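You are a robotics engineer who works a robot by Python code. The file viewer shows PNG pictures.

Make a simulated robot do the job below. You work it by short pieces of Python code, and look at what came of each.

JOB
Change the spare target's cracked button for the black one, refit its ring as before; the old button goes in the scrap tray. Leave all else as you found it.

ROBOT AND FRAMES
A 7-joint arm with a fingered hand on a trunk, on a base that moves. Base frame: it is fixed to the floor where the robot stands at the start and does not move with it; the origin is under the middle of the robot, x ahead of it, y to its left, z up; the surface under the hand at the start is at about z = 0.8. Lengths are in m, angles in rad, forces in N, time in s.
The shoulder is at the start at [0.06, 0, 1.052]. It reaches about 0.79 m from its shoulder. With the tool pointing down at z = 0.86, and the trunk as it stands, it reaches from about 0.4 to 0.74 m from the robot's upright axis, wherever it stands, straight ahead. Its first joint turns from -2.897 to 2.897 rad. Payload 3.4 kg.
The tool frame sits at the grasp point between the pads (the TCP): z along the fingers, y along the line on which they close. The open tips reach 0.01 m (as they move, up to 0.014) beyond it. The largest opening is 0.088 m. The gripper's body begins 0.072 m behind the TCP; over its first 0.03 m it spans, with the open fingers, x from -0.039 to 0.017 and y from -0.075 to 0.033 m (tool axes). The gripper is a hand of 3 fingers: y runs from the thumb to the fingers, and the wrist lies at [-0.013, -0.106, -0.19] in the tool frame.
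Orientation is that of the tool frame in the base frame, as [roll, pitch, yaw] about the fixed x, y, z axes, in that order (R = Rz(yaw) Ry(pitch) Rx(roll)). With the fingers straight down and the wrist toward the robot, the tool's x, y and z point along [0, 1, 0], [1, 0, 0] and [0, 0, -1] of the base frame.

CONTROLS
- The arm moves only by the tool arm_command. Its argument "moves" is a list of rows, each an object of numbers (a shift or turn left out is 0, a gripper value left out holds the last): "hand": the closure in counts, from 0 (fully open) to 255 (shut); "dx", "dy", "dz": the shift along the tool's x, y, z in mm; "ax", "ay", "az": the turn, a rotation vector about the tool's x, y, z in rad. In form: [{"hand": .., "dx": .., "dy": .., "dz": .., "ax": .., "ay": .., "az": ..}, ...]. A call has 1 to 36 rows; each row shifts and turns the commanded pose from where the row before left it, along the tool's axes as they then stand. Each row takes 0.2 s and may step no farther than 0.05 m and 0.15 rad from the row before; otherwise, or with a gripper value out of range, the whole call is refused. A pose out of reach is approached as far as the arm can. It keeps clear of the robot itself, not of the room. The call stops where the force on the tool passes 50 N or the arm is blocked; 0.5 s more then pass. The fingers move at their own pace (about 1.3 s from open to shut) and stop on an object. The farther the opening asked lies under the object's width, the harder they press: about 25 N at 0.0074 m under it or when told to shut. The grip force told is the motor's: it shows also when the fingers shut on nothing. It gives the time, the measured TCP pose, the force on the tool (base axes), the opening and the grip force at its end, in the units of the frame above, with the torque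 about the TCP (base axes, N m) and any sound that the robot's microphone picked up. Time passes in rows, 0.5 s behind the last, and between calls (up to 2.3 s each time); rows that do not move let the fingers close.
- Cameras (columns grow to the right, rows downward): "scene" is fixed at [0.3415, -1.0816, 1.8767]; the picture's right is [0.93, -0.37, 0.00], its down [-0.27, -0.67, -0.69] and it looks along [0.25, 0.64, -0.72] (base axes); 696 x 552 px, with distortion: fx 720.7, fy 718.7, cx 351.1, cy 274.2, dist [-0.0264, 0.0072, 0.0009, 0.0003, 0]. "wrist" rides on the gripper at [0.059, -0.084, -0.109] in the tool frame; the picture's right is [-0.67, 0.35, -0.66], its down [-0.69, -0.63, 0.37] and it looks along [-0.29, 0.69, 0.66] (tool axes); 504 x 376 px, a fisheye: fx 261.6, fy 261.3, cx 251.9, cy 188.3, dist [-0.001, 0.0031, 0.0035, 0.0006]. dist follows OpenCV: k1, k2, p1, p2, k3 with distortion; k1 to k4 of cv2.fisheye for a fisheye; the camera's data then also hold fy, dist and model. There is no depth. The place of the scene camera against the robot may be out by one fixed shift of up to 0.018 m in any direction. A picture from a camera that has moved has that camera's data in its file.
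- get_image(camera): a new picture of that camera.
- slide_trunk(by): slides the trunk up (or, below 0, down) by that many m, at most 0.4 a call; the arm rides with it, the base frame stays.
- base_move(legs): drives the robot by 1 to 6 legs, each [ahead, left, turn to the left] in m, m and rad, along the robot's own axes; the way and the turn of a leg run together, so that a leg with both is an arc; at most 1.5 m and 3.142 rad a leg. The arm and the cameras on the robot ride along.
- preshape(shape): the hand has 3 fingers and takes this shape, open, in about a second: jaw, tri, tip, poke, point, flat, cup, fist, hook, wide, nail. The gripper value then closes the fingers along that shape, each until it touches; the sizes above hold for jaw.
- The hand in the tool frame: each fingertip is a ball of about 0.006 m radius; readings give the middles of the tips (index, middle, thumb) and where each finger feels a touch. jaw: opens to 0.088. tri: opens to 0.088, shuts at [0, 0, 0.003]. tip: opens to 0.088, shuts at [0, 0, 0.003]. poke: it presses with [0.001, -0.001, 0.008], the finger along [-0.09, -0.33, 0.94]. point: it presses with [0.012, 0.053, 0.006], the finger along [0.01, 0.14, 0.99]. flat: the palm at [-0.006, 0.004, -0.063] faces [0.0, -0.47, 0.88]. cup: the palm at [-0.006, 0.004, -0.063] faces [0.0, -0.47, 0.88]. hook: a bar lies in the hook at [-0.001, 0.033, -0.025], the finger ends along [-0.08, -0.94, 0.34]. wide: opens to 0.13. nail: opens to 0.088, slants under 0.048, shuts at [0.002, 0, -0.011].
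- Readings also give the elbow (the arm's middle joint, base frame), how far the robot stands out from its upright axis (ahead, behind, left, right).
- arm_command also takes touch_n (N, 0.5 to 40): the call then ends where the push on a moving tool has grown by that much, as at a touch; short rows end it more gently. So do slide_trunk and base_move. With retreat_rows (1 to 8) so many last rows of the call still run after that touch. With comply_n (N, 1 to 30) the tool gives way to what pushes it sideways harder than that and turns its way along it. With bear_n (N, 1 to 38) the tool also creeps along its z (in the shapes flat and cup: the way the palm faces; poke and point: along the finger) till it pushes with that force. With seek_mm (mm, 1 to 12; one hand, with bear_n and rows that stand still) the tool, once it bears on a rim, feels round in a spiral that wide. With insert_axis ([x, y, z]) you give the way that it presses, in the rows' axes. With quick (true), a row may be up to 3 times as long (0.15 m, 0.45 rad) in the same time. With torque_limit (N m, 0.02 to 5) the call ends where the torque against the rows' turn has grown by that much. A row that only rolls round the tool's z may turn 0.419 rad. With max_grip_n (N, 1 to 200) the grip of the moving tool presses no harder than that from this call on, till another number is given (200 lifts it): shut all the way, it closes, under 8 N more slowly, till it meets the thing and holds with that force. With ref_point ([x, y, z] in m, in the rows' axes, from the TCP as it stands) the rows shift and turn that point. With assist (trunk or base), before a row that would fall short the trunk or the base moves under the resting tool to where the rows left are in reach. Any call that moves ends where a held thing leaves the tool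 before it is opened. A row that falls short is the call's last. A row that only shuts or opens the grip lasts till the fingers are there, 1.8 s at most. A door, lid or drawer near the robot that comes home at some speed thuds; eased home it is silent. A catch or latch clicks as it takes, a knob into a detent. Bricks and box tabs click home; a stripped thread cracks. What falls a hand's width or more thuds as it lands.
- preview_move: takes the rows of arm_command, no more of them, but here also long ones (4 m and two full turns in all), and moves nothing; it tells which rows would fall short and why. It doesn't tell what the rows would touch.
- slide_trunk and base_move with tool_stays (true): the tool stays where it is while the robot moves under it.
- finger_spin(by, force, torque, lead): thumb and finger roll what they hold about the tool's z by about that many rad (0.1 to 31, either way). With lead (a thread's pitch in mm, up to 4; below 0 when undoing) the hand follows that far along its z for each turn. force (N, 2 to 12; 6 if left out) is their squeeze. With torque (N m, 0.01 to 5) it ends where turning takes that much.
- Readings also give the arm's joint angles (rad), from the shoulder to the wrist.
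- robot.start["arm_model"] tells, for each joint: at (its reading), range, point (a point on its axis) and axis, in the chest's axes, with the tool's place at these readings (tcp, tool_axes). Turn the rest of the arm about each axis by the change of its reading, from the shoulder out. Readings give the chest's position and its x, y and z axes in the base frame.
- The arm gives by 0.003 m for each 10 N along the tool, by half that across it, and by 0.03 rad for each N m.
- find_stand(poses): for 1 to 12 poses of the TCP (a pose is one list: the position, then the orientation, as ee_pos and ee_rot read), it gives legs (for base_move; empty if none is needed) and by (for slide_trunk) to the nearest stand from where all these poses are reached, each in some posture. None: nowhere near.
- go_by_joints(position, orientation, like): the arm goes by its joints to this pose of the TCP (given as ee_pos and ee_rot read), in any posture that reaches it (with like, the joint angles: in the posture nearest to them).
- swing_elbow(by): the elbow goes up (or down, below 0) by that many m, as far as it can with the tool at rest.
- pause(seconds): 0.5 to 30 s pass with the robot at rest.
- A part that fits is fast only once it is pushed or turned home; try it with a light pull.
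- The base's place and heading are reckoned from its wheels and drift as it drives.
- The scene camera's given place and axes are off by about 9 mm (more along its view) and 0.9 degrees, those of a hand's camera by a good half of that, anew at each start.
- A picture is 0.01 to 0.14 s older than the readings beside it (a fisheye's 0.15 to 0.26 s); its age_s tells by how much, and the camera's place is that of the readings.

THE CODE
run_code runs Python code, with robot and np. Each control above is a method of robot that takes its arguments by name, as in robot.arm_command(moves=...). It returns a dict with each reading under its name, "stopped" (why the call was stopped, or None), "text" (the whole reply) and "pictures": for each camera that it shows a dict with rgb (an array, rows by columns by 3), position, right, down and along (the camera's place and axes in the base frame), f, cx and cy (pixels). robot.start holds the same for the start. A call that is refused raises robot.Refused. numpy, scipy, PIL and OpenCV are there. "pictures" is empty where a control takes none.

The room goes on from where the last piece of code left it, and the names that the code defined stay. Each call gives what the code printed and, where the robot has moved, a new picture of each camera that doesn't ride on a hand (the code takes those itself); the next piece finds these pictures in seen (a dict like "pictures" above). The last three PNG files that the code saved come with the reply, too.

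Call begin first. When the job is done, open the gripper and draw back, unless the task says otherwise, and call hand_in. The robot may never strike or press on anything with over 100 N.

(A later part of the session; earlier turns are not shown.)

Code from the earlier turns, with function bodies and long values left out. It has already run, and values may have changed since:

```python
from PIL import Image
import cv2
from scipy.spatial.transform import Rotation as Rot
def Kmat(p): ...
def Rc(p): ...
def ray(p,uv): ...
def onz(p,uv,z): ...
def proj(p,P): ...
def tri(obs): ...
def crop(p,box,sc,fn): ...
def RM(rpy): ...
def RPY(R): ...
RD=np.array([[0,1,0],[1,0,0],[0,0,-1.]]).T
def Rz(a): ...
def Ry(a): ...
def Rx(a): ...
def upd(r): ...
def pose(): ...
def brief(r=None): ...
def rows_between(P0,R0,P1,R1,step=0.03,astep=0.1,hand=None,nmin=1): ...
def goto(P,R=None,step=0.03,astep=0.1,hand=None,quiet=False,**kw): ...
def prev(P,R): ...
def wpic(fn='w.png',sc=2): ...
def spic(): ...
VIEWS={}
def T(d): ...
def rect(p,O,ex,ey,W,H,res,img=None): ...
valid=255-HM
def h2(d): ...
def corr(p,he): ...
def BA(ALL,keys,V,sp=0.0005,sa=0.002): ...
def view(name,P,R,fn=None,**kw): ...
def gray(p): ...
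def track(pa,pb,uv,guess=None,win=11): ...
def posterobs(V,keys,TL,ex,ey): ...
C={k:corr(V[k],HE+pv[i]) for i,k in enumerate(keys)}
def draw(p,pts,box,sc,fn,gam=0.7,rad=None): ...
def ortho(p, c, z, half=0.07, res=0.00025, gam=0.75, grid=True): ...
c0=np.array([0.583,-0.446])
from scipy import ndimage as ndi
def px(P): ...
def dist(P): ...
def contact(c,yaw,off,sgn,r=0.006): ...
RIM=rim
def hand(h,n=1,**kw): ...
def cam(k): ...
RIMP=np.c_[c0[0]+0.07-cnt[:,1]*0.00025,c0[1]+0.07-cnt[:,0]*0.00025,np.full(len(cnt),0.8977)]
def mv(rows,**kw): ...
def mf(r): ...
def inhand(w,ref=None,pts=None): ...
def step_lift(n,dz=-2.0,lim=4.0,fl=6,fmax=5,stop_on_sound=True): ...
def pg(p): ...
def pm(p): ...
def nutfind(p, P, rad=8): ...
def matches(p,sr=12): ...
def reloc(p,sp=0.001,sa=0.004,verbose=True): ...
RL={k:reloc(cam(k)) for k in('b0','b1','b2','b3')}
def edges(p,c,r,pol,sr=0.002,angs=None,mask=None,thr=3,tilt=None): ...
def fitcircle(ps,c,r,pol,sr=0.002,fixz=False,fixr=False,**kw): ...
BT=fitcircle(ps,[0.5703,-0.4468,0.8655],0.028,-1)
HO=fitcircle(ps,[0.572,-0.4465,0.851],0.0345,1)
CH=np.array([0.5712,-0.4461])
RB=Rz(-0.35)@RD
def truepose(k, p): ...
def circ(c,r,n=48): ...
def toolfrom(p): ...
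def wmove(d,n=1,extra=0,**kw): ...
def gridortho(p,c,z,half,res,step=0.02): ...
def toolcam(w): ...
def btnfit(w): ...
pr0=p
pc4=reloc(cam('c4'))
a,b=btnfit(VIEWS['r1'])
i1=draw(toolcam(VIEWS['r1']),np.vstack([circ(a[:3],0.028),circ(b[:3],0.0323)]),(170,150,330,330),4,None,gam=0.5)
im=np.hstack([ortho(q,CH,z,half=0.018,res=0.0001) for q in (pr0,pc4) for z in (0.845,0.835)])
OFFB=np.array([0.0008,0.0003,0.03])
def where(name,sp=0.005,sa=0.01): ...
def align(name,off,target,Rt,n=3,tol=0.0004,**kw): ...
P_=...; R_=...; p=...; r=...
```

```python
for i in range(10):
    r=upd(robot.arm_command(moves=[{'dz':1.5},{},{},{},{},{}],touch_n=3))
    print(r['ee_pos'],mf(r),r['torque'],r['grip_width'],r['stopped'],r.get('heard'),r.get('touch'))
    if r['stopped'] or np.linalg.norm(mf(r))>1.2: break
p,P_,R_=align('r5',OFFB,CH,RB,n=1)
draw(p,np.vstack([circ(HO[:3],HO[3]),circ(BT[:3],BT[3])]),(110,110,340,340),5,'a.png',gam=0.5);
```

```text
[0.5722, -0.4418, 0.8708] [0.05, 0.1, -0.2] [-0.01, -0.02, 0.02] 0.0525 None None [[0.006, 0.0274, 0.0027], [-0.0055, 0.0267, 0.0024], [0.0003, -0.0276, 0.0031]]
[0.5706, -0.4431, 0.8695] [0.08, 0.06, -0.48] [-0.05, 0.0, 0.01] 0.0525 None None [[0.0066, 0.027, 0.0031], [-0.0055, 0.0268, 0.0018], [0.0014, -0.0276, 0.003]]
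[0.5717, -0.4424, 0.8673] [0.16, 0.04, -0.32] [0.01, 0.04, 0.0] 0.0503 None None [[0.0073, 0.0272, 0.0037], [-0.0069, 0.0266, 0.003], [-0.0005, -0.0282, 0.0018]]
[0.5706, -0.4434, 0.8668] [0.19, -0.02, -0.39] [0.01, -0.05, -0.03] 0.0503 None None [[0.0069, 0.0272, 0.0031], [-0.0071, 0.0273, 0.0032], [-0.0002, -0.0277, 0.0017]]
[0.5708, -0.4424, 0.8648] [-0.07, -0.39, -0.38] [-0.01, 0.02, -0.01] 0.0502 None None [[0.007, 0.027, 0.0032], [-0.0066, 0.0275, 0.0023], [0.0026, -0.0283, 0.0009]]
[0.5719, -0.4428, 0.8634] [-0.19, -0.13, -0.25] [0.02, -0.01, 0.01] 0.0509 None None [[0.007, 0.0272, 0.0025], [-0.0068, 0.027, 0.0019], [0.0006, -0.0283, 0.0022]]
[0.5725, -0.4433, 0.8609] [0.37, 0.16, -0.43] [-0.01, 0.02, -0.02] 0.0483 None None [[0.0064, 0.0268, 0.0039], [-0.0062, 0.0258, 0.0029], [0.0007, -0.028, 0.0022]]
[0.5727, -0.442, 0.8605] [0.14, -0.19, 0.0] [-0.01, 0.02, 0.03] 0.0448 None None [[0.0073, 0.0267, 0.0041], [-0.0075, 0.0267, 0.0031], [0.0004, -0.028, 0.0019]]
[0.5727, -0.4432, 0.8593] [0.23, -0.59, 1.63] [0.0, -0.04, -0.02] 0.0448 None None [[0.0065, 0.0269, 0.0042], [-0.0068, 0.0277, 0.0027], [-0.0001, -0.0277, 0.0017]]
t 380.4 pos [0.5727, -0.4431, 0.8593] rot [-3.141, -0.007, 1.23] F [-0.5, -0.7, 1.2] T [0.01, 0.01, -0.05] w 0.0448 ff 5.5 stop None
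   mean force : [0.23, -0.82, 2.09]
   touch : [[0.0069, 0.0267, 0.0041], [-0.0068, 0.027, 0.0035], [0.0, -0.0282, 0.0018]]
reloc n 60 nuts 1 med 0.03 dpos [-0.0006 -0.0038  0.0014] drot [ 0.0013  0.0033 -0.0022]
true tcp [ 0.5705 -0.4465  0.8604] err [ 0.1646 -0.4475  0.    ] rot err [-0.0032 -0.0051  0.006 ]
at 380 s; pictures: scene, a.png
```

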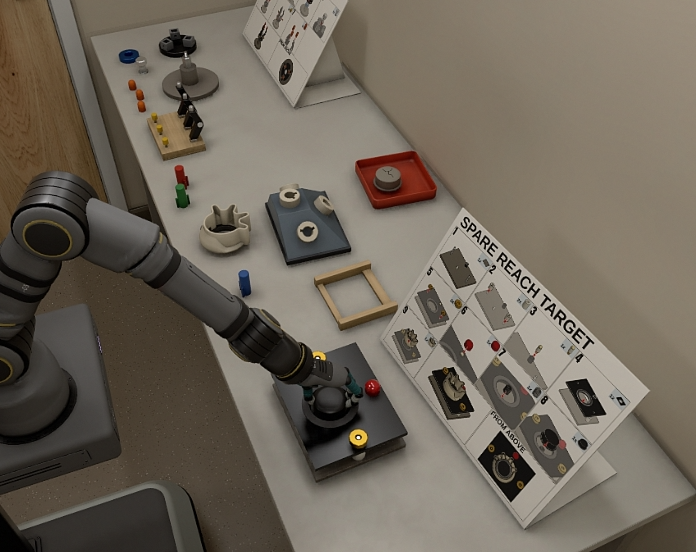

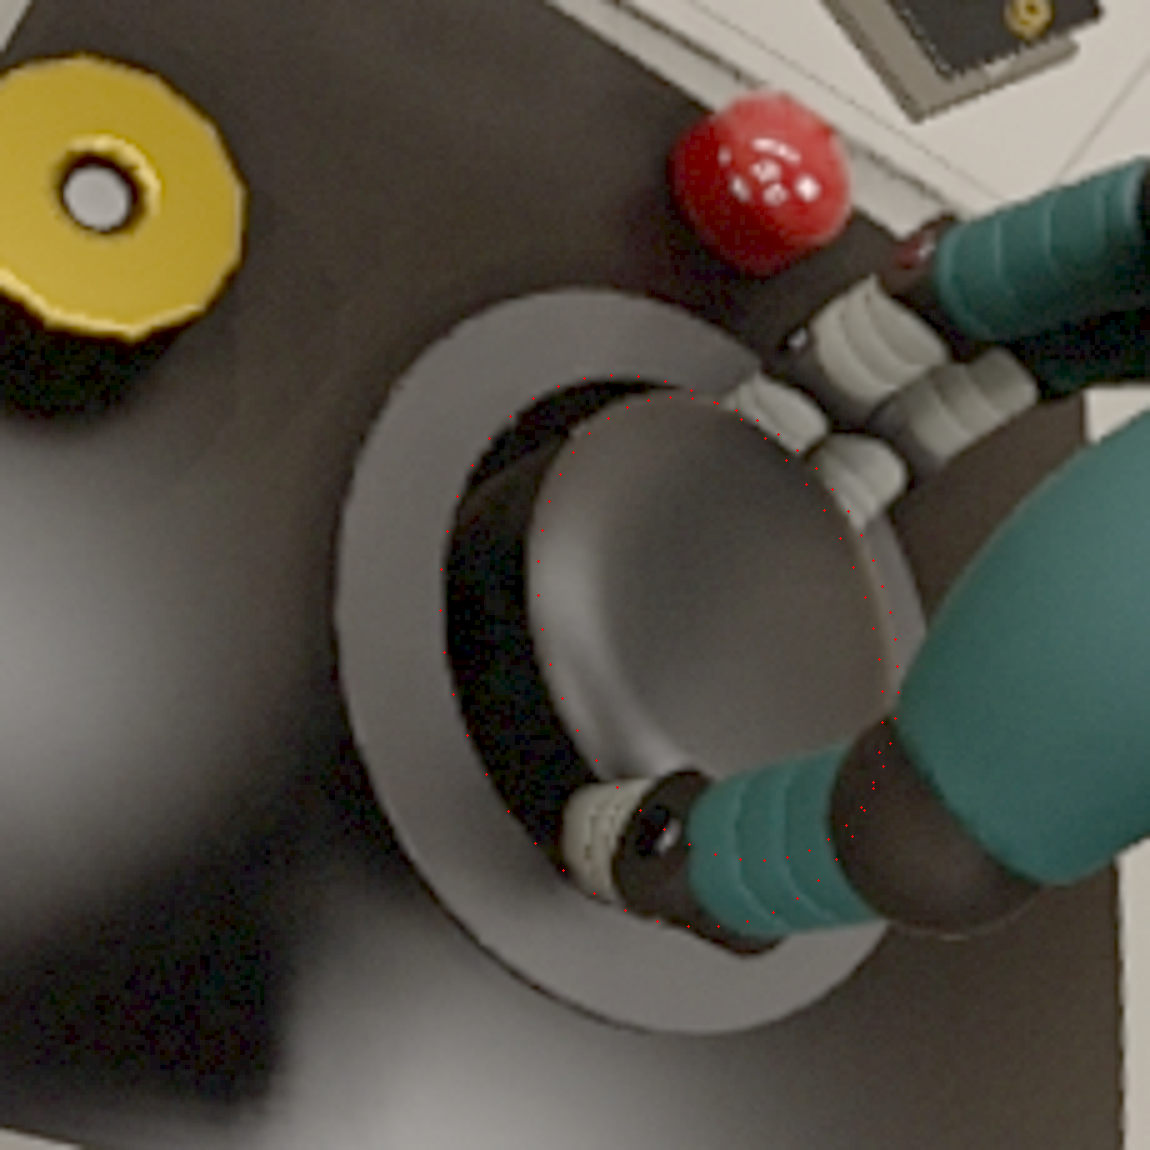

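```python
r=mv([{'dz':-1.2},{},{},{}])
r=mv([{'hand':92},{},{}]); print(r['fingertips'])
r=mv([{'dz':-1.5,'hand':80},{'dz':-1.0,'hand':65},{},{}]); print(r['fingertips'])
r=mv([{'dz':-4.0}]*8,touch_n=3)
view('s0',[0.575,-0.444,0.93],RD,None,step=0.015)
view('s1',[0.56,-0.47,0.95],Rz(0.5)@RD,None)
view('s2',[0.55,-0.48,0.94],Rz(-0.4)@RD,None)
view('s3',[0.60,-0.52,0.99],RD,None)
RS={k:reloc(cam(k),sp=0.005,sa=0.01) for k in('s0','s1','s2','s3')}
Image.fromarray(np.vstack([np.hstack([ortho(RS[k],CH,0.8625,half=0.05,res=0.00027,gam=0.5) for k in ('s3','s1','s2','s0')]),np.hstack([ortho(RL[k],CH,0.8625,half=0.05,res=0.00027,gam=0.5) for k in RL])])).save('a.png')
s=spic(); crop(s,(250,310,430,490),5,'b.png')
```

```text
t 381.4 pos [0.5727, -0.4436, 0.8597] rot [-3.141, -0.007, 1.23] F [0.6, -0.2, 0.8] T [0.0, 0.0, 0.01] w 0.0448 ff 5.2 stop None
   mean force : [0.02, -0.16, 0.59]
   touch : [[0.0064, 0.0268, 0.0038], [-0.0072, 0.0278, 0.0038], [-0.0007, -0.0282, 0.0005]]
   joints allow a turn about the tool's z of : [0.0, -2.618]
t 383.0 pos [0.5724, -0.4415, 0.8619] rot [3.14, -0.006, 1.229] F [-0.4, -0.1, 3.6] T [-0.02, -0.09, 0.03] w 0.0559 ff 0.2 stop None
   mean force : [-0.34, 0.12, 2.53]
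   joints allow a turn about the tool's z of : [0.0, -2.618]
[[0.0068, 0.0343, 0.0041], [-0.0066, 0.0342, 0.0027], [-0.0001, -0.035, 0.0017]]
t 384.0 pos [0.5736, -0.4418, 0.8626] rot [-3.139, -0.006, 1.228] F [-0.4, -0.7, 0.5] T [-0.04, -0.03, 0.0] w 0.0649 ff 0.0 stop None
   mean force : [-0.17, -0.23, 0.1]
   joints allow a turn about the tool's z of : [2.618, -2.618]
[[0.0067, 0.038, 0.0037], [-0.0065, 0.039, 0.0025], [-0.0001, -0.0385, 0.0022]]
t 386.1 pos [0.5719, -0.4414, 0.8949] rot [-3.139, -0.006, 1.228] F [0.4, -0.2, 0.1] T [0.01, -0.01, 0.01] w 0.0649 ff 0.1 stop None
   joints allow a turn about the tool's z of : [2.618, -2.618]
t 388.4 pos [0.5735, -0.4454, 0.9287] rot [3.141, 0.002, 1.57] F [-0.2, 0.1, 0.2] T [0.01, 0.01, 0.05] w 0.0649 ff 0.1 stop None
   mean force : [-0.25, -0.01, -0.01]
t 391.2 pos [0.5619, -0.4697, 0.9508] rot [-3.136, 0.003, 2.073] F [0.1, 0.2, -0.5] T [-0.01, 0.03, 0.01] w 0.0649 ff 0.2 stop None
   mean force : [0.17, -0.17, 0.12]
t 394.8 pos [0.5494, -0.4798, 0.9404] rot [3.139, -0.003, 1.168] F [-0.2, -0.2, -0.3] T [-0.02, 0.02, -0.01] w 0.0649 ff 0.0 stop None
   mean force : [-0.05, -0.3, -0.33]
t 397.3 pos [0.6002, -0.5202, 0.9895] rot [-3.138, -0.001, 1.571] F [0.2, 0.1, -0.9] T [0.0, 0.0, 0.01] w 0.0649 ff 0.1 stop None
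   mean force : [0.23, -0.21, 0.29]
reloc n 43 nuts 1 med 0.03 dpos [-0.0004 -0.0034  0.0011] drot [ 0.0016  0.0016 -0.003 ]
reloc n 27 nuts 1 med 0.03 dpos [-0.0007 -0.0025 -0.0001] drot [ 0.0023  0.     -0.0042]
reloc n 70 nuts 2 med 0.04 dpos [-0.001  -0.0039  0.0007] drot [ 0.0005  0.0029 -0.0027]
reloc n 55 nuts 2 med 0.04 dpos [-0.0019 -0.0043  0.0009] drot [ 0.0023  0.0022 -0.0026]
at 397 s; pictures: scene, a.png, b.png
```

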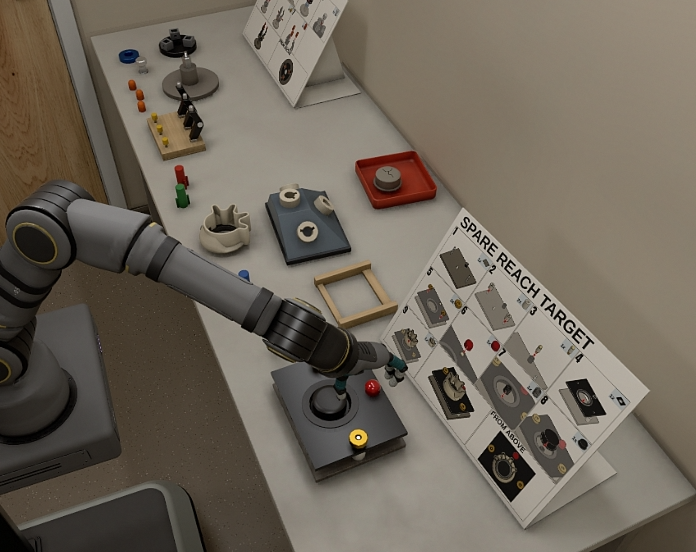

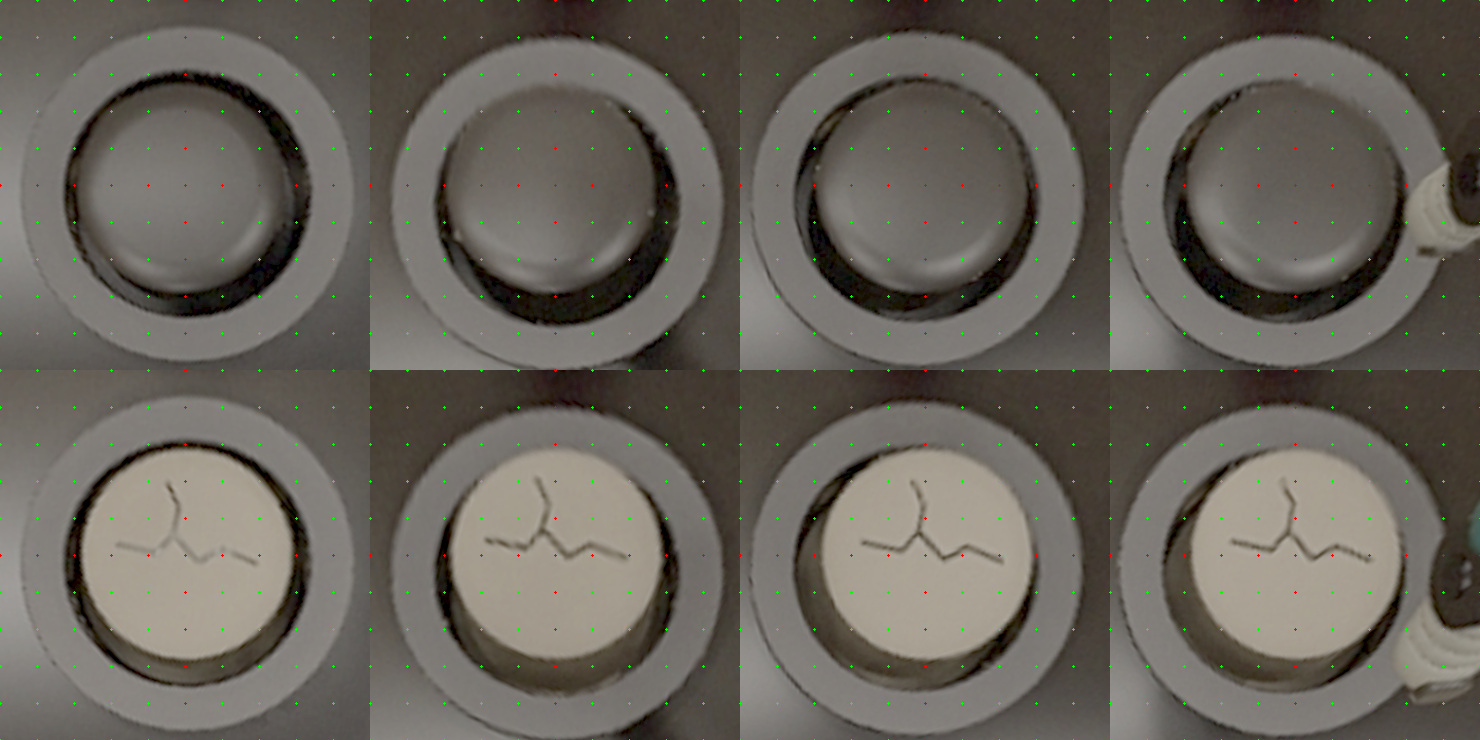

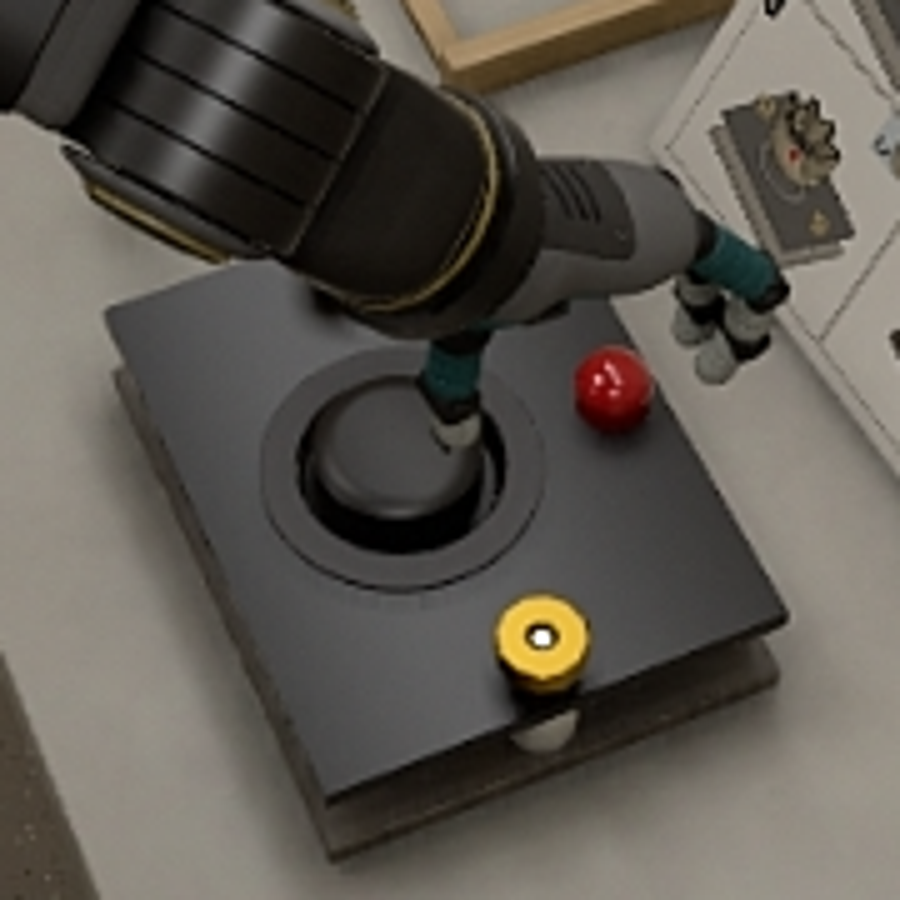

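```python
from scipy.optimize import minimize
band=ndi.binary_dilation(RIM,iterations=7)
vv,uu=np.nonzero(band[::3,::3]); vv*=3;uu*=3
RC0=np.array([CH[0],CH[1],0.8977])
MP=np.c_[c0[0]+0.07-vv*0.00025,c0[1]+0.07-uu*0.00025,np.full(len(vv),0.8977)]-RC0   # ring frame: origin on axis at rim height
# ridge-normal pairs: use template with zero local mean
tv=RIM.astype(np.float32); tv=cv2.GaussianBlur(tv,(0,0),2.0)
lm=cv2.GaussianBlur(tv*band,(0,0),10)/np.maximum(cv2.GaussianBlur(band.astype(np.float32),(0,0),10),1e-3)
MV=(tv-lm)[vv,uu]
RIMM=RIMP-RC0
def handmask(w):
    im=w['rgb'].astype(float); teal=(im[...,1]>im[...,0]*1.25+3)
    teal=ndi.binary_opening(teal,iterations=1); return ~ndi.binary_dilation(teal,iterations=6)
def ringfit(p,P0,R0,free=(0,1,5),mask=None,verbose=True):
    g=np.log(gray(p).astype(np.float32)+25)
    mask=(valid>0) if mask is None else mask
    x=np.zeros(6); sc=np.array([1e-3,1e-3,1e-3,0.02,0.02,0.02])
    def T(x): return P0+x[:3]*1e-3,Rot.from_rotvec(x[3:]*0.02).as_matrix()@R0
    for sg in (2.5,1.2,0.6):
        gg=cv2.GaussianBlur(g,(0,0),sg)
        P,R=T(x); uv=proj(p,P+MP@R.T); ok=(uv[:,0]>2)&(uv[:,0]<501)&(uv[:,1]>2)&(uv[:,1]<373)
        ok[ok]=mask[uv[ok,1].astype(int),uv[ok,0].astype(int)]
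        okim=np.zeros(RIM.shape,np.float32); okim[vv[ok],uu[ok]]=1; den=cv2.GaussianBlur(okim,(0,0),10)
        t_=np.zeros(RIM.shape,np.float32); t_[vv[ok],uu[ok]]=tv[vv[ok],uu[ok]]
        mvv=(tv-cv2.GaussianBlur(t_,(0,0),10)/np.maximum(den,1e-6))[vv[ok],uu[ok]]
        def f(y):
            z=x.copy(); z[list(free)]=y; P,R=T(z); uv=proj(p,P+MP[ok]@R.T)
            return -np.mean(ndi.map_coordinates(gg,[uv[:,1],uv[:,0]],order=1)*mvv)*100
        s=minimize(f,x[list(free)],method='Nelder-Mead',options=dict(xatol=0.01,fatol=1e-5,initial_simplex=x[list(free)]+np.vstack([np.zeros(len(free)),np.eye(len(free))*0.8]),maxiter=2500))
        x[list(free)]=s.x
    P,R=T(x)
    if verbose: print('ring',P,'rot deg',np.degrees(Rot.from_matrix(R).as_rotvec()),'score',round(-s.fun,2),'n',ok.sum())
    return P,R
for k in('v3','v4','v8','v5'): ringfit(C[k],RC0,np.eye(3))
pg0=reloc(cam('g0')); pg6=reloc(cam('g6'))
ringfit(pg0,RC0,np.eye(3));ringfit(pg6,RC0,np.eye(3))
ringfit(pg0,RC0,np.eye(3),free=range(6))
Pk,Rk=ringfit(cam('p3'),np.array([0.521,0.046,0.8582]),Rz(0.02))
draw(cam('p3'),Pk+RIMM@Rk.T,(100,140,340,360),4,'a.png');
```

```text
ring [ 0.5716 -0.446   0.8977] rot deg [0.     0.     0.0865] score -10.66 n 3869
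ring [ 0.5716 -0.4464  0.8977] rot deg [0.     0.     0.1725] score -10.88 n 3869
ring [ 0.5715 -0.4461  0.8977] rot deg [0.     0.     0.1866] score -12.7 n 3869
ring [ 0.5717 -0.4465  0.8977] rot deg [0.     0.     0.1897] score -11.37 n 3869
reloc n 16 nuts 1 med 0.02 dpos [-0.0001  0.0002  0.0001] drot [-0.0001  0.0001  0.0011]
reloc n 17 nuts 2 med 0.07 dpos [ 0.0009 -0.0003 -0.0005] drot [0.0046 0.0008 0.0033]
ring [ 0.5716 -0.446   0.8977] rot deg [0.     0.     0.1544] score -11.89 n 2510
ring [ 0.5718 -0.447   0.8977] rot deg [0.     0.     2.1396] score -11.82 n 2502
ring [ 0.5714 -0.4462  0.8981] rot deg [-0.3948  0.1304  0.0796] score -11.92 n 2512
ring [0.5198 0.0419 0.8582] rot deg [0.     0.     3.3873] score -17.84 n 2519
at 397 s; pictures: a.png
```

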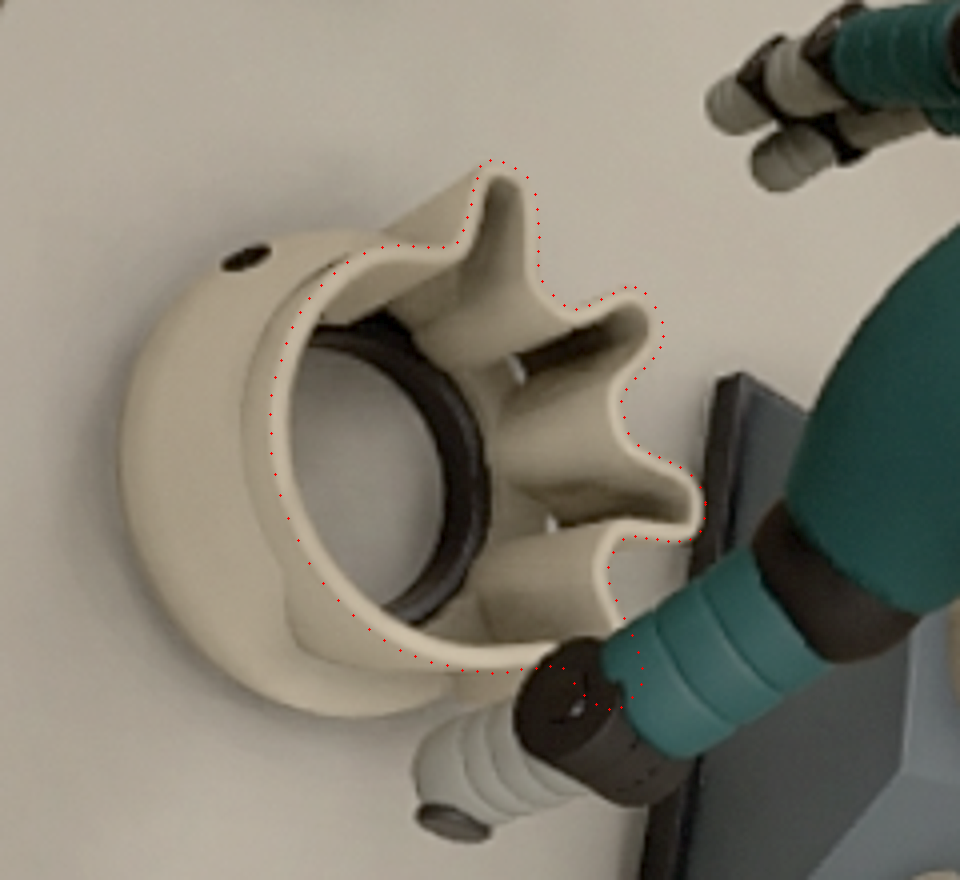

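```python
def gripmask():
    m=valid.copy()
    cv2.fillPoly(m,[(np.array([(545,320),(620,285),(640,380),(580,395),(550,360)])/2).astype(np.int32),(np.array([(415,575),(470,535),(550,505),(600,420),(640,560),(520,630),(420,635)])/2).astype(np.int32)],0)
    return m>0
GM=gripmask()
for k in('g2','h0','h1','h2','h3','p0','p1','p2'):
    print(k,end=' ');ringfit(toolcam(VIEWS[k]),np.array([0.002,0,0.012]),Rz(np.radians(-69.5)),free=range(6),mask=GM)
goto([0.56,-0.40,1.0],RD)
upd(robot.preshape(shape='wide'))
YP=np.radians(72.5); RP=Rz(YP)@RD
goto([0.52,0.04,0.98],RP,hand=35)
view('q0',[0.52,0.044,0.90],RP,None,step=0.012)
Pk,Rk=ringfit(cam('q0'),np.array([0.52,0.045,0.8582]),Rz(0.06))
ringfit(cam('q0'),Pk,Rk,free=range(6))
draw(cam('q0'),Pk+RIMM@Rk.T,(100,140,340,360),4,'a.png');
```

```text
g2 ring [ 0.0086 -0.0017  0.006 ] rot deg [-11.2965  24.8617 -86.171 ] score -16.23 n 1665
h0 ring [0.0003 0.0008 0.0134] rot deg [  4.9671   4.8023 -70.1554] score -13.17 n 1312
h1 ring [0.0009 0.0013 0.0102] rot deg [  4.6079   4.5224 -70.3468] score -12.99 n 1349
h2 ring [0.0025 0.0005 0.0112] rot deg [ -1.0369  -0.2471 -69.2567] score -13.3 n 1367
h3 ring [-0.0013  0.0014  0.015 ] rot deg [ -3.5641   0.2356 -69.0033] score -13.23 n 1415
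p0 ring [0.0019 0.0002 0.0112] rot deg [ -3.0916  -2.2476 -68.787 ] score -14.48 n 1375
p1 ring [0.002  0.0001 0.0115] rot deg [ -0.9294  -0.3986 -69.2271] score -14.24 n 1352
p2 ring [0.0003 0.0002 0.0109] rot deg [  0.5489  -0.2957 -68.0508] score -14.77 n 1364
t 398.9 pos [0.5604, -0.4005, 0.9988] rot [3.139, -0.004, 1.57] F [-0.3, -0.1, 0.5] T [-0.01, -0.02, -0.03] w 0.0649 ff 0.1 stop None
   joints allow a turn about the tool's z of : [0.0, -2.094]
t 404.2 pos [0.52, 0.0404, 0.979] rot [-3.139, 0.003, 2.838] F [0.1, 0.3, 0.4] T [-0.02, 0.02, 0.01] w 0.1118 ff 0.0 stop None
   joints allow a turn about the tool's z of : [2.443, -1.047]
t 407.2 pos [0.518, 0.0447, 0.9001] rot [-3.139, 0.003, 2.838] F [0.4, 0.4, -0.7] T [-0.03, -0.02, -0.01] w 0.1118 ff 0.0 stop None
   mean force : [-0.05, -0.27, 0.2]
ring [0.5194 0.0462 0.8582] rot deg [0.     0.     3.6561] score -17.89 n 2564
ring [0.5203 0.0475 0.856 ] rot deg [-1.1954 -0.2788  2.8462] score -17.34 n 2556
at 407 s; pictures: scene, a.png
```

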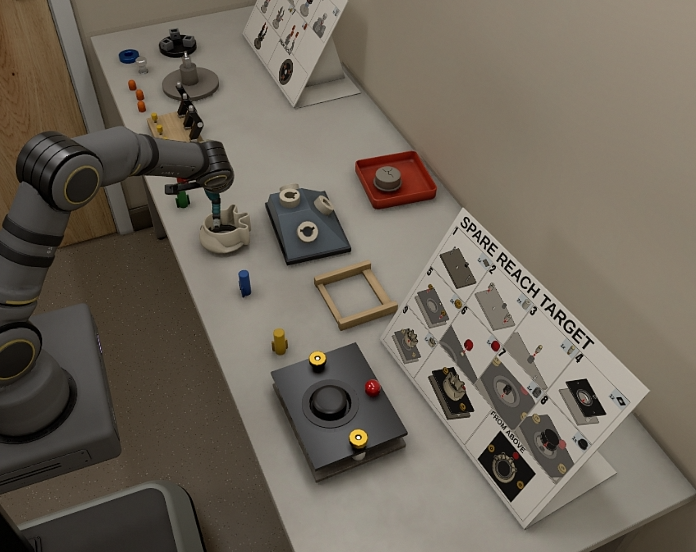

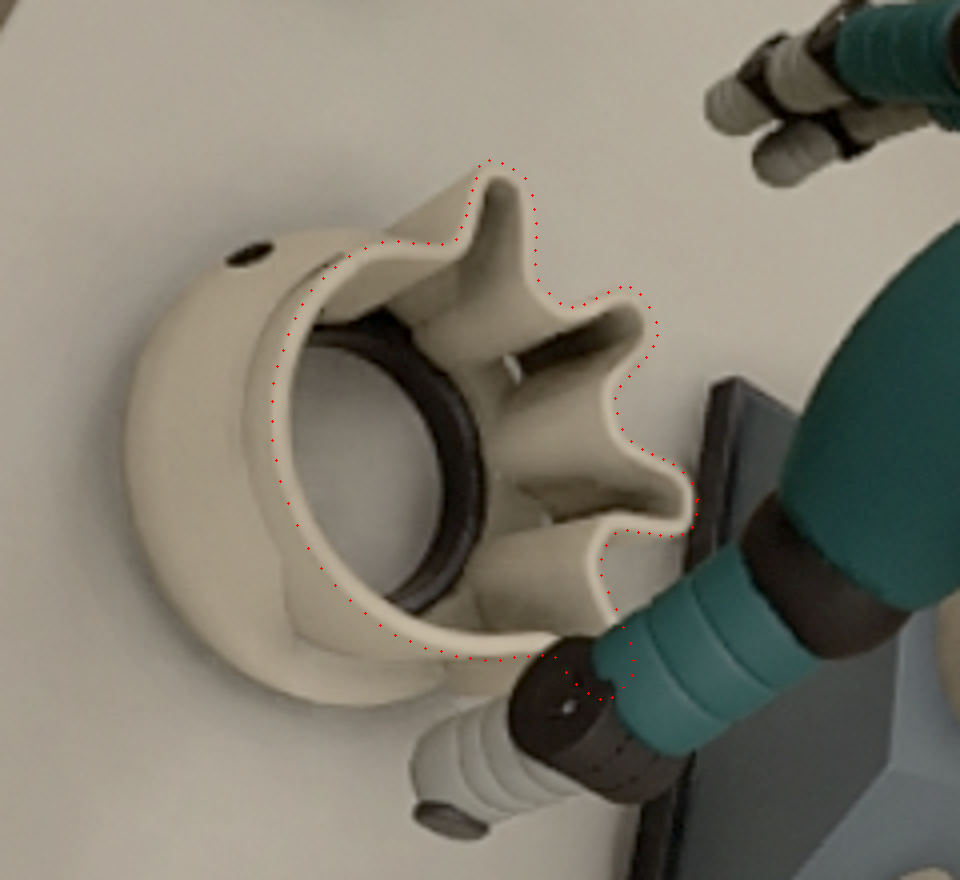

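```python
YP=np.radians(72.9); RP=Rz(YP)@RD
goto([0.5186,0.0438,0.87],RP,step=0.008,touch_n=3)
view('q1',None,None,None)
Pt,Rt=ringfit(toolcam(VIEWS['q1']),np.array([0.002,0,-0.012]),Rz(np.radians(-69.3)),free=(0,1,2,5))
R_=pose()[1]
# correct in tool frame: want ring at (0.0025,0)
mv([dict(dx=float(Pt[1]*1000),dy=float((Pt[0]-0.0025)*1000))],touch_n=3)
dz=(0.0128-Pt[2])*1000; print('dz',dz)
r=mv([{'dz':dz/8}]*8,touch_n=3)
view('q2',None,None,None)
Pt,Rt=ringfit(toolcam(VIEWS['q2']),np.array([0.002,0,0.012]),Rz(np.radians(-69.3)),free=(0,1,2,5),mask=GM)
draw(toolcam(VIEWS['q2']),Pt+RIMM@Rt.T,(130,120,350,350),5,'a.png');
```

```text
t 408.9 pos [0.5198, 0.042, 0.8693] rot [-3.138, -0.005, 2.839] F [0.1, 0.9, 0.1] T [-0.02, -0.01, 0.01] w 0.1118 ff 0.0 stop None
   joints allow a turn about the tool's z of : [2.618, -1.222]
t 409.9 pos [0.5197, 0.042, 0.8692] rot [-3.138, -0.005, 2.839] F [0.1, -0.3, 0.3] T [-0.02, 0.0, 0.0] w 0.1118 ff 0.0 stop None
   mean force : [0.15, -0.05, -0.04]
ring [ 0.0049  0.0007 -0.0137] rot deg [  0.       0.     -69.6163] score -16.79 n 2123
t 410.5 pos [0.5197, 0.0448, 0.8694] rot [-3.138, -0.005, 2.839] F [0.4, 0.6, -0.4] T [0.01, 0.0, -0.01] w 0.1118 ff 0.1 stop None
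   joints allow a turn about the tool's z of : [2.618, -1.222]
dz 26.52604300559596
t 412.5 pos [0.5189, 0.0449, 0.8435] rot [-3.138, -0.005, 2.839] F [-0.6, 0.3, 0.0] T [0.01, -0.01, -0.04] w 0.1118 ff 0.0 stop None
   joints allow a turn about the tool's z of : [2.618, -1.222]
t 413.5 pos [0.5188, 0.045, 0.8434] rot [-3.138, -0.005, 2.839] F [0.0, -0.9, -0.8] T [0.0, 0.02, -0.07] w 0.1118 ff 0.1 stop None
   mean force : [0.07, 0.1, 0.06]
ring [0.0011 0.0005 0.0139] rot deg [  0.       0.     -68.9811] score -14.48 n 1359
at 414 s; pictures: scene, a.png
```

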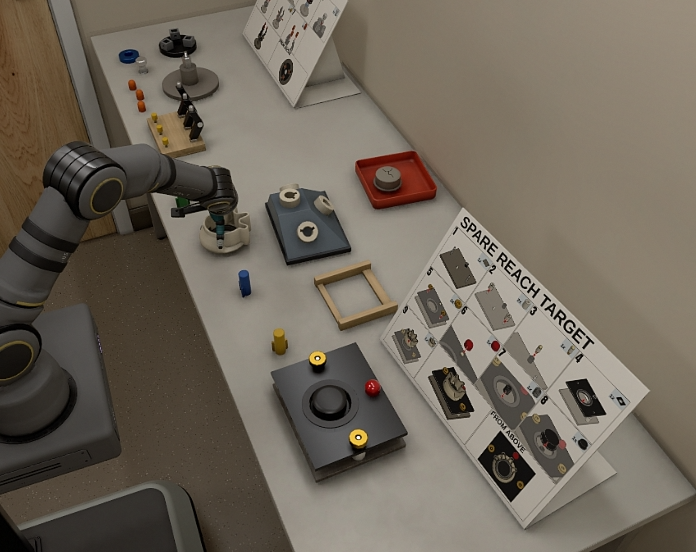

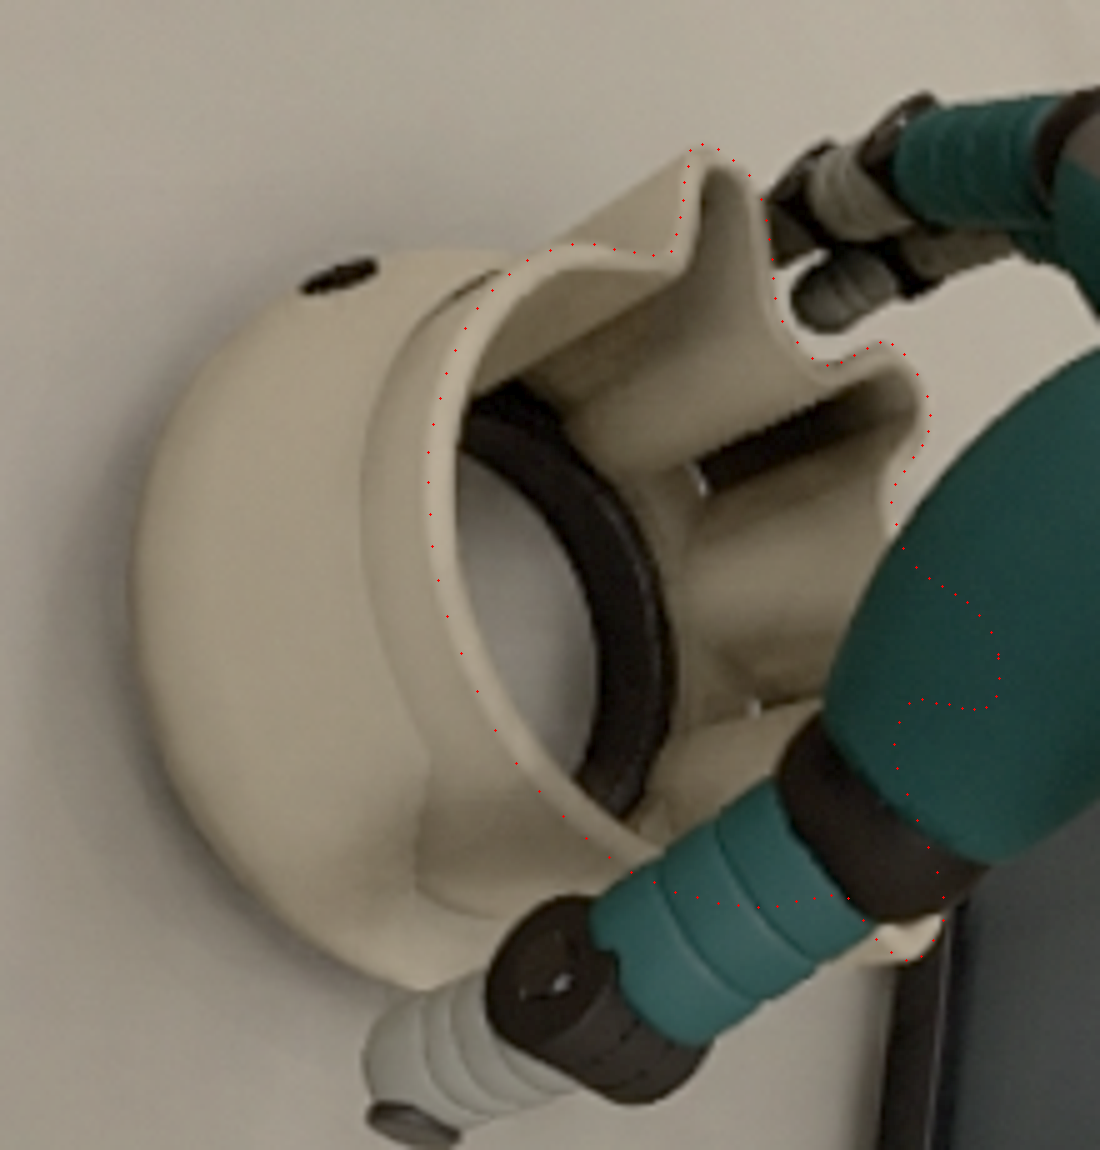

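```python
mv([{'dy':-1.2,'dz':-0.5}])
r=mv([{'hand':255},{},{},{}],max_grip_n=4); print(r['fingertips'])
r=mv([{'hand':255},{},{},{}],max_grip_n=12); print(r['fingertips'])
view('q3',None,None,None)
Pt,Rt=ringfit(toolcam(VIEWS['q3']),np.array([0.002,0,0.012]),Rz(np.radians(-69.3)),free=(0,1,2,5),mask=GM)
Image.fromarray(np.hstack([draw(toolcam(VIEWS[k]),Pt+RIMM@Rt.T,(140,130,340,340),4,None) for k in('q3','p1')])).save('a.png')
```

```text
t 414.1 pos [0.5199, 0.0435, 0.8436] rot [-3.138, -0.005, 2.839] F [-0.2, 0.2, -0.1] T [0.01, 0.01, 0.01] w 0.1118 ff 0.1 stop None
   joints allow a turn about the tool's z of : [2.618, -1.222]
t 416.1 pos [0.5202, 0.0426, 0.8447] rot [-3.135, -0.006, 2.837] F [-0.1, -0.4, 2.5] T [-0.16, 0.02, 0.02] w 0.0859 ff 3.7 stop None
   mean force : [-0.12, -0.11, 0.93]
   touch : [[0.0069, 0.0445, -0.0109], [-0.0098, 0.0438, 0.0037], [0.0005, -0.0405, -0.0102]]
   joints allow a turn about the tool's z of : [2.618, -1.222]
[[0.0052, 0.0511, 0.0015], [-0.0083, 0.0478, 0.0036], [0.0002, -0.0512, 0.0013]]
t 417.0 pos [0.52, 0.0432, 0.8443] rot [3.141, -0.006, 2.838] F [0.9, 1.1, 2.1] T [0.04, 0.01, -0.02] w 0.0786 ff 11.7 stop None
   mean force : [0.24, 0.55, 2.61]
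   touch : [[0.0057, 0.0432, -0.0111], [-0.0101, 0.0431, 0.0039], [0.002, -0.041, -0.011]]
   joints allow a turn about the tool's z of : [2.618, -1.222]
[[0.0042, 0.0486, 0.0021], [-0.0101, 0.0464, 0.0028], [-0.0001, -0.0482, 0.002]]
t 418.0 pos [0.52, 0.0432, 0.8443] rot [3.141, -0.006, 2.838] F [0.3, 0.5, 2.2] T [0.05, 0.06, 0.03] w 0.0783 ff 11.8 stop None
   mean force : [0.22, 0.57, 2.71]
   touch : [[0.0057, 0.0431, -0.0115], [-0.0103, 0.0432, 0.0037], [0.0011, -0.0411, -0.0109]]
ring [-0.0029  0.0006  0.0128] rot deg [  0.       0.     -67.4013] score -13.69 n 1408
at 418 s; pictures: scene, a.png
```

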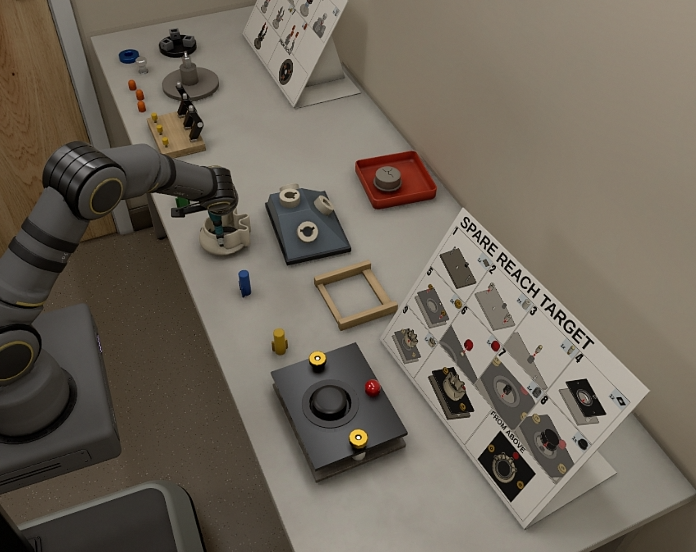

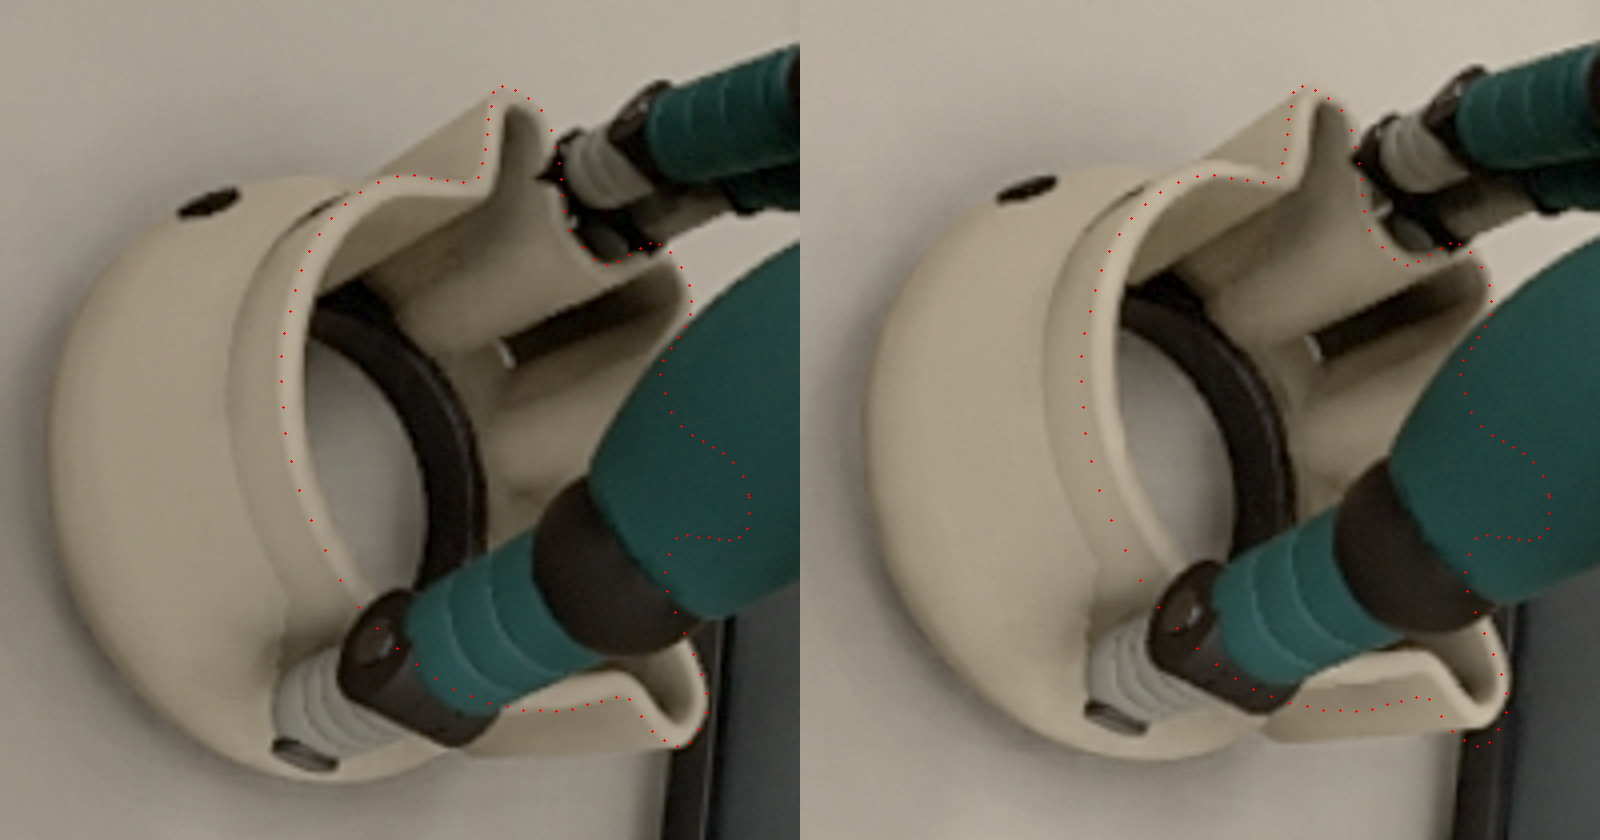

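```python
def eye(w,guess):
    g=cv2.GaussianBlur(gray(w).astype(np.float32),(0,0),0.7); u,v=int(guess[0]),int(guess[1])
    win=g[v-14:v+15,u-16:u+17]; m=win<0.45*np.median(win); lab,n=ndi.label(m)
    if n==0: return np.array([np.nan]*2)
    cs=np.array(ndi.center_of_mass(m,lab,range(1,n+1)))[:,::-1]+[u-16,v-14]
    return cs[np.argmin(np.linalg.norm(cs-guess,axis=1))]
EY=eye(VIEWS['q3'],(192,180.5)); print(EY)
def rstat(r,w):
    print(r['ee_pos'],mf(r),r['finger_force'],r['stopped'],r.get('heard'),'eye',np.round(eye(w,EY)-EY,1),np.round(np.array(r['fingertips'])[:,1:].ravel()*1000),[None if t is None else round(t[2]*1000) for t in r.get('touch',[])])
for i in range(4):
    r=upd(robot.arm_command(moves=[{'dz':-2.0},{},{},{},{}])); w=wpic(None); rstat(r,w)
for i in range(3):
    r=upd(robot.pause(seconds=3)); w=wpic(None); rstat(r,w)
Pt,Rt=ringfit(toolcam(w),np.array([-0.003,0,0.012]),Rz(np.radians(-67.5)),free=(0,1,2,5),mask=GM)
Image.fromarray(np.hstack([draw(toolcam(q),Pt+RIMM@Rt.T,(140,130,340,340),4,None) for q in(VIEWS['q3'],w)])).save('a.png')
```

```text
[192.1538 180.4769]
[0.5194, 0.0429, 0.8449] [-0.09, -0.05, -0.12] 11.9 None None eye [-0.9  1.8] [ 48.   3.  45.   4. -48.   2.] [-10, 4, -10]
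[0.5198, 0.044, 0.8469] [0.24, -0.13, -0.48] 11.7 None None eye [-1.4  4.1] [ 48.   3.  45.   4. -48.   2.] [-9, 4, -9]
[0.5194, 0.0429, 0.8489] [0.02, -0.05, -0.57] 12.0 None None eye [-1.5  5. ] [ 48.   3.  45.   4. -49.   2.] [-9, 4, -10]
[0.5195, 0.0433, 0.8517] [-0.22, -0.11, -0.54] 11.9 None None eye [-1.5  5.1] [ 48.   3.  45.   4. -49.   2.] [-9, 4, -10]
[0.5195, 0.0433, 0.8517] [-0.11, 0.05, -0.43] 12.1 None None eye [-2.2  4.4] [ 47.   3.  46.   4. -49.   2.] [-9, 4, -10]
[0.5195, 0.0433, 0.8517] [0.04, 0.0, -0.53] 12.5 None None eye [-2.2  4.3] [ 47.   3.  46.   4. -50.   2.] [-8, 5, -10]
[0.5195, 0.0433, 0.8517] [-0.01, -0.03, -0.49] 12.3 None None eye [-2.2  4.3] [ 47.   3.  46.   4. -49.   1.] [-8, 3, -10]
ring [-0.0054  0.0012  0.0138] rot deg [  0.       0.     -64.8581] score -13.9 n 1509
at 432 s; pictures: scene, a.png
```

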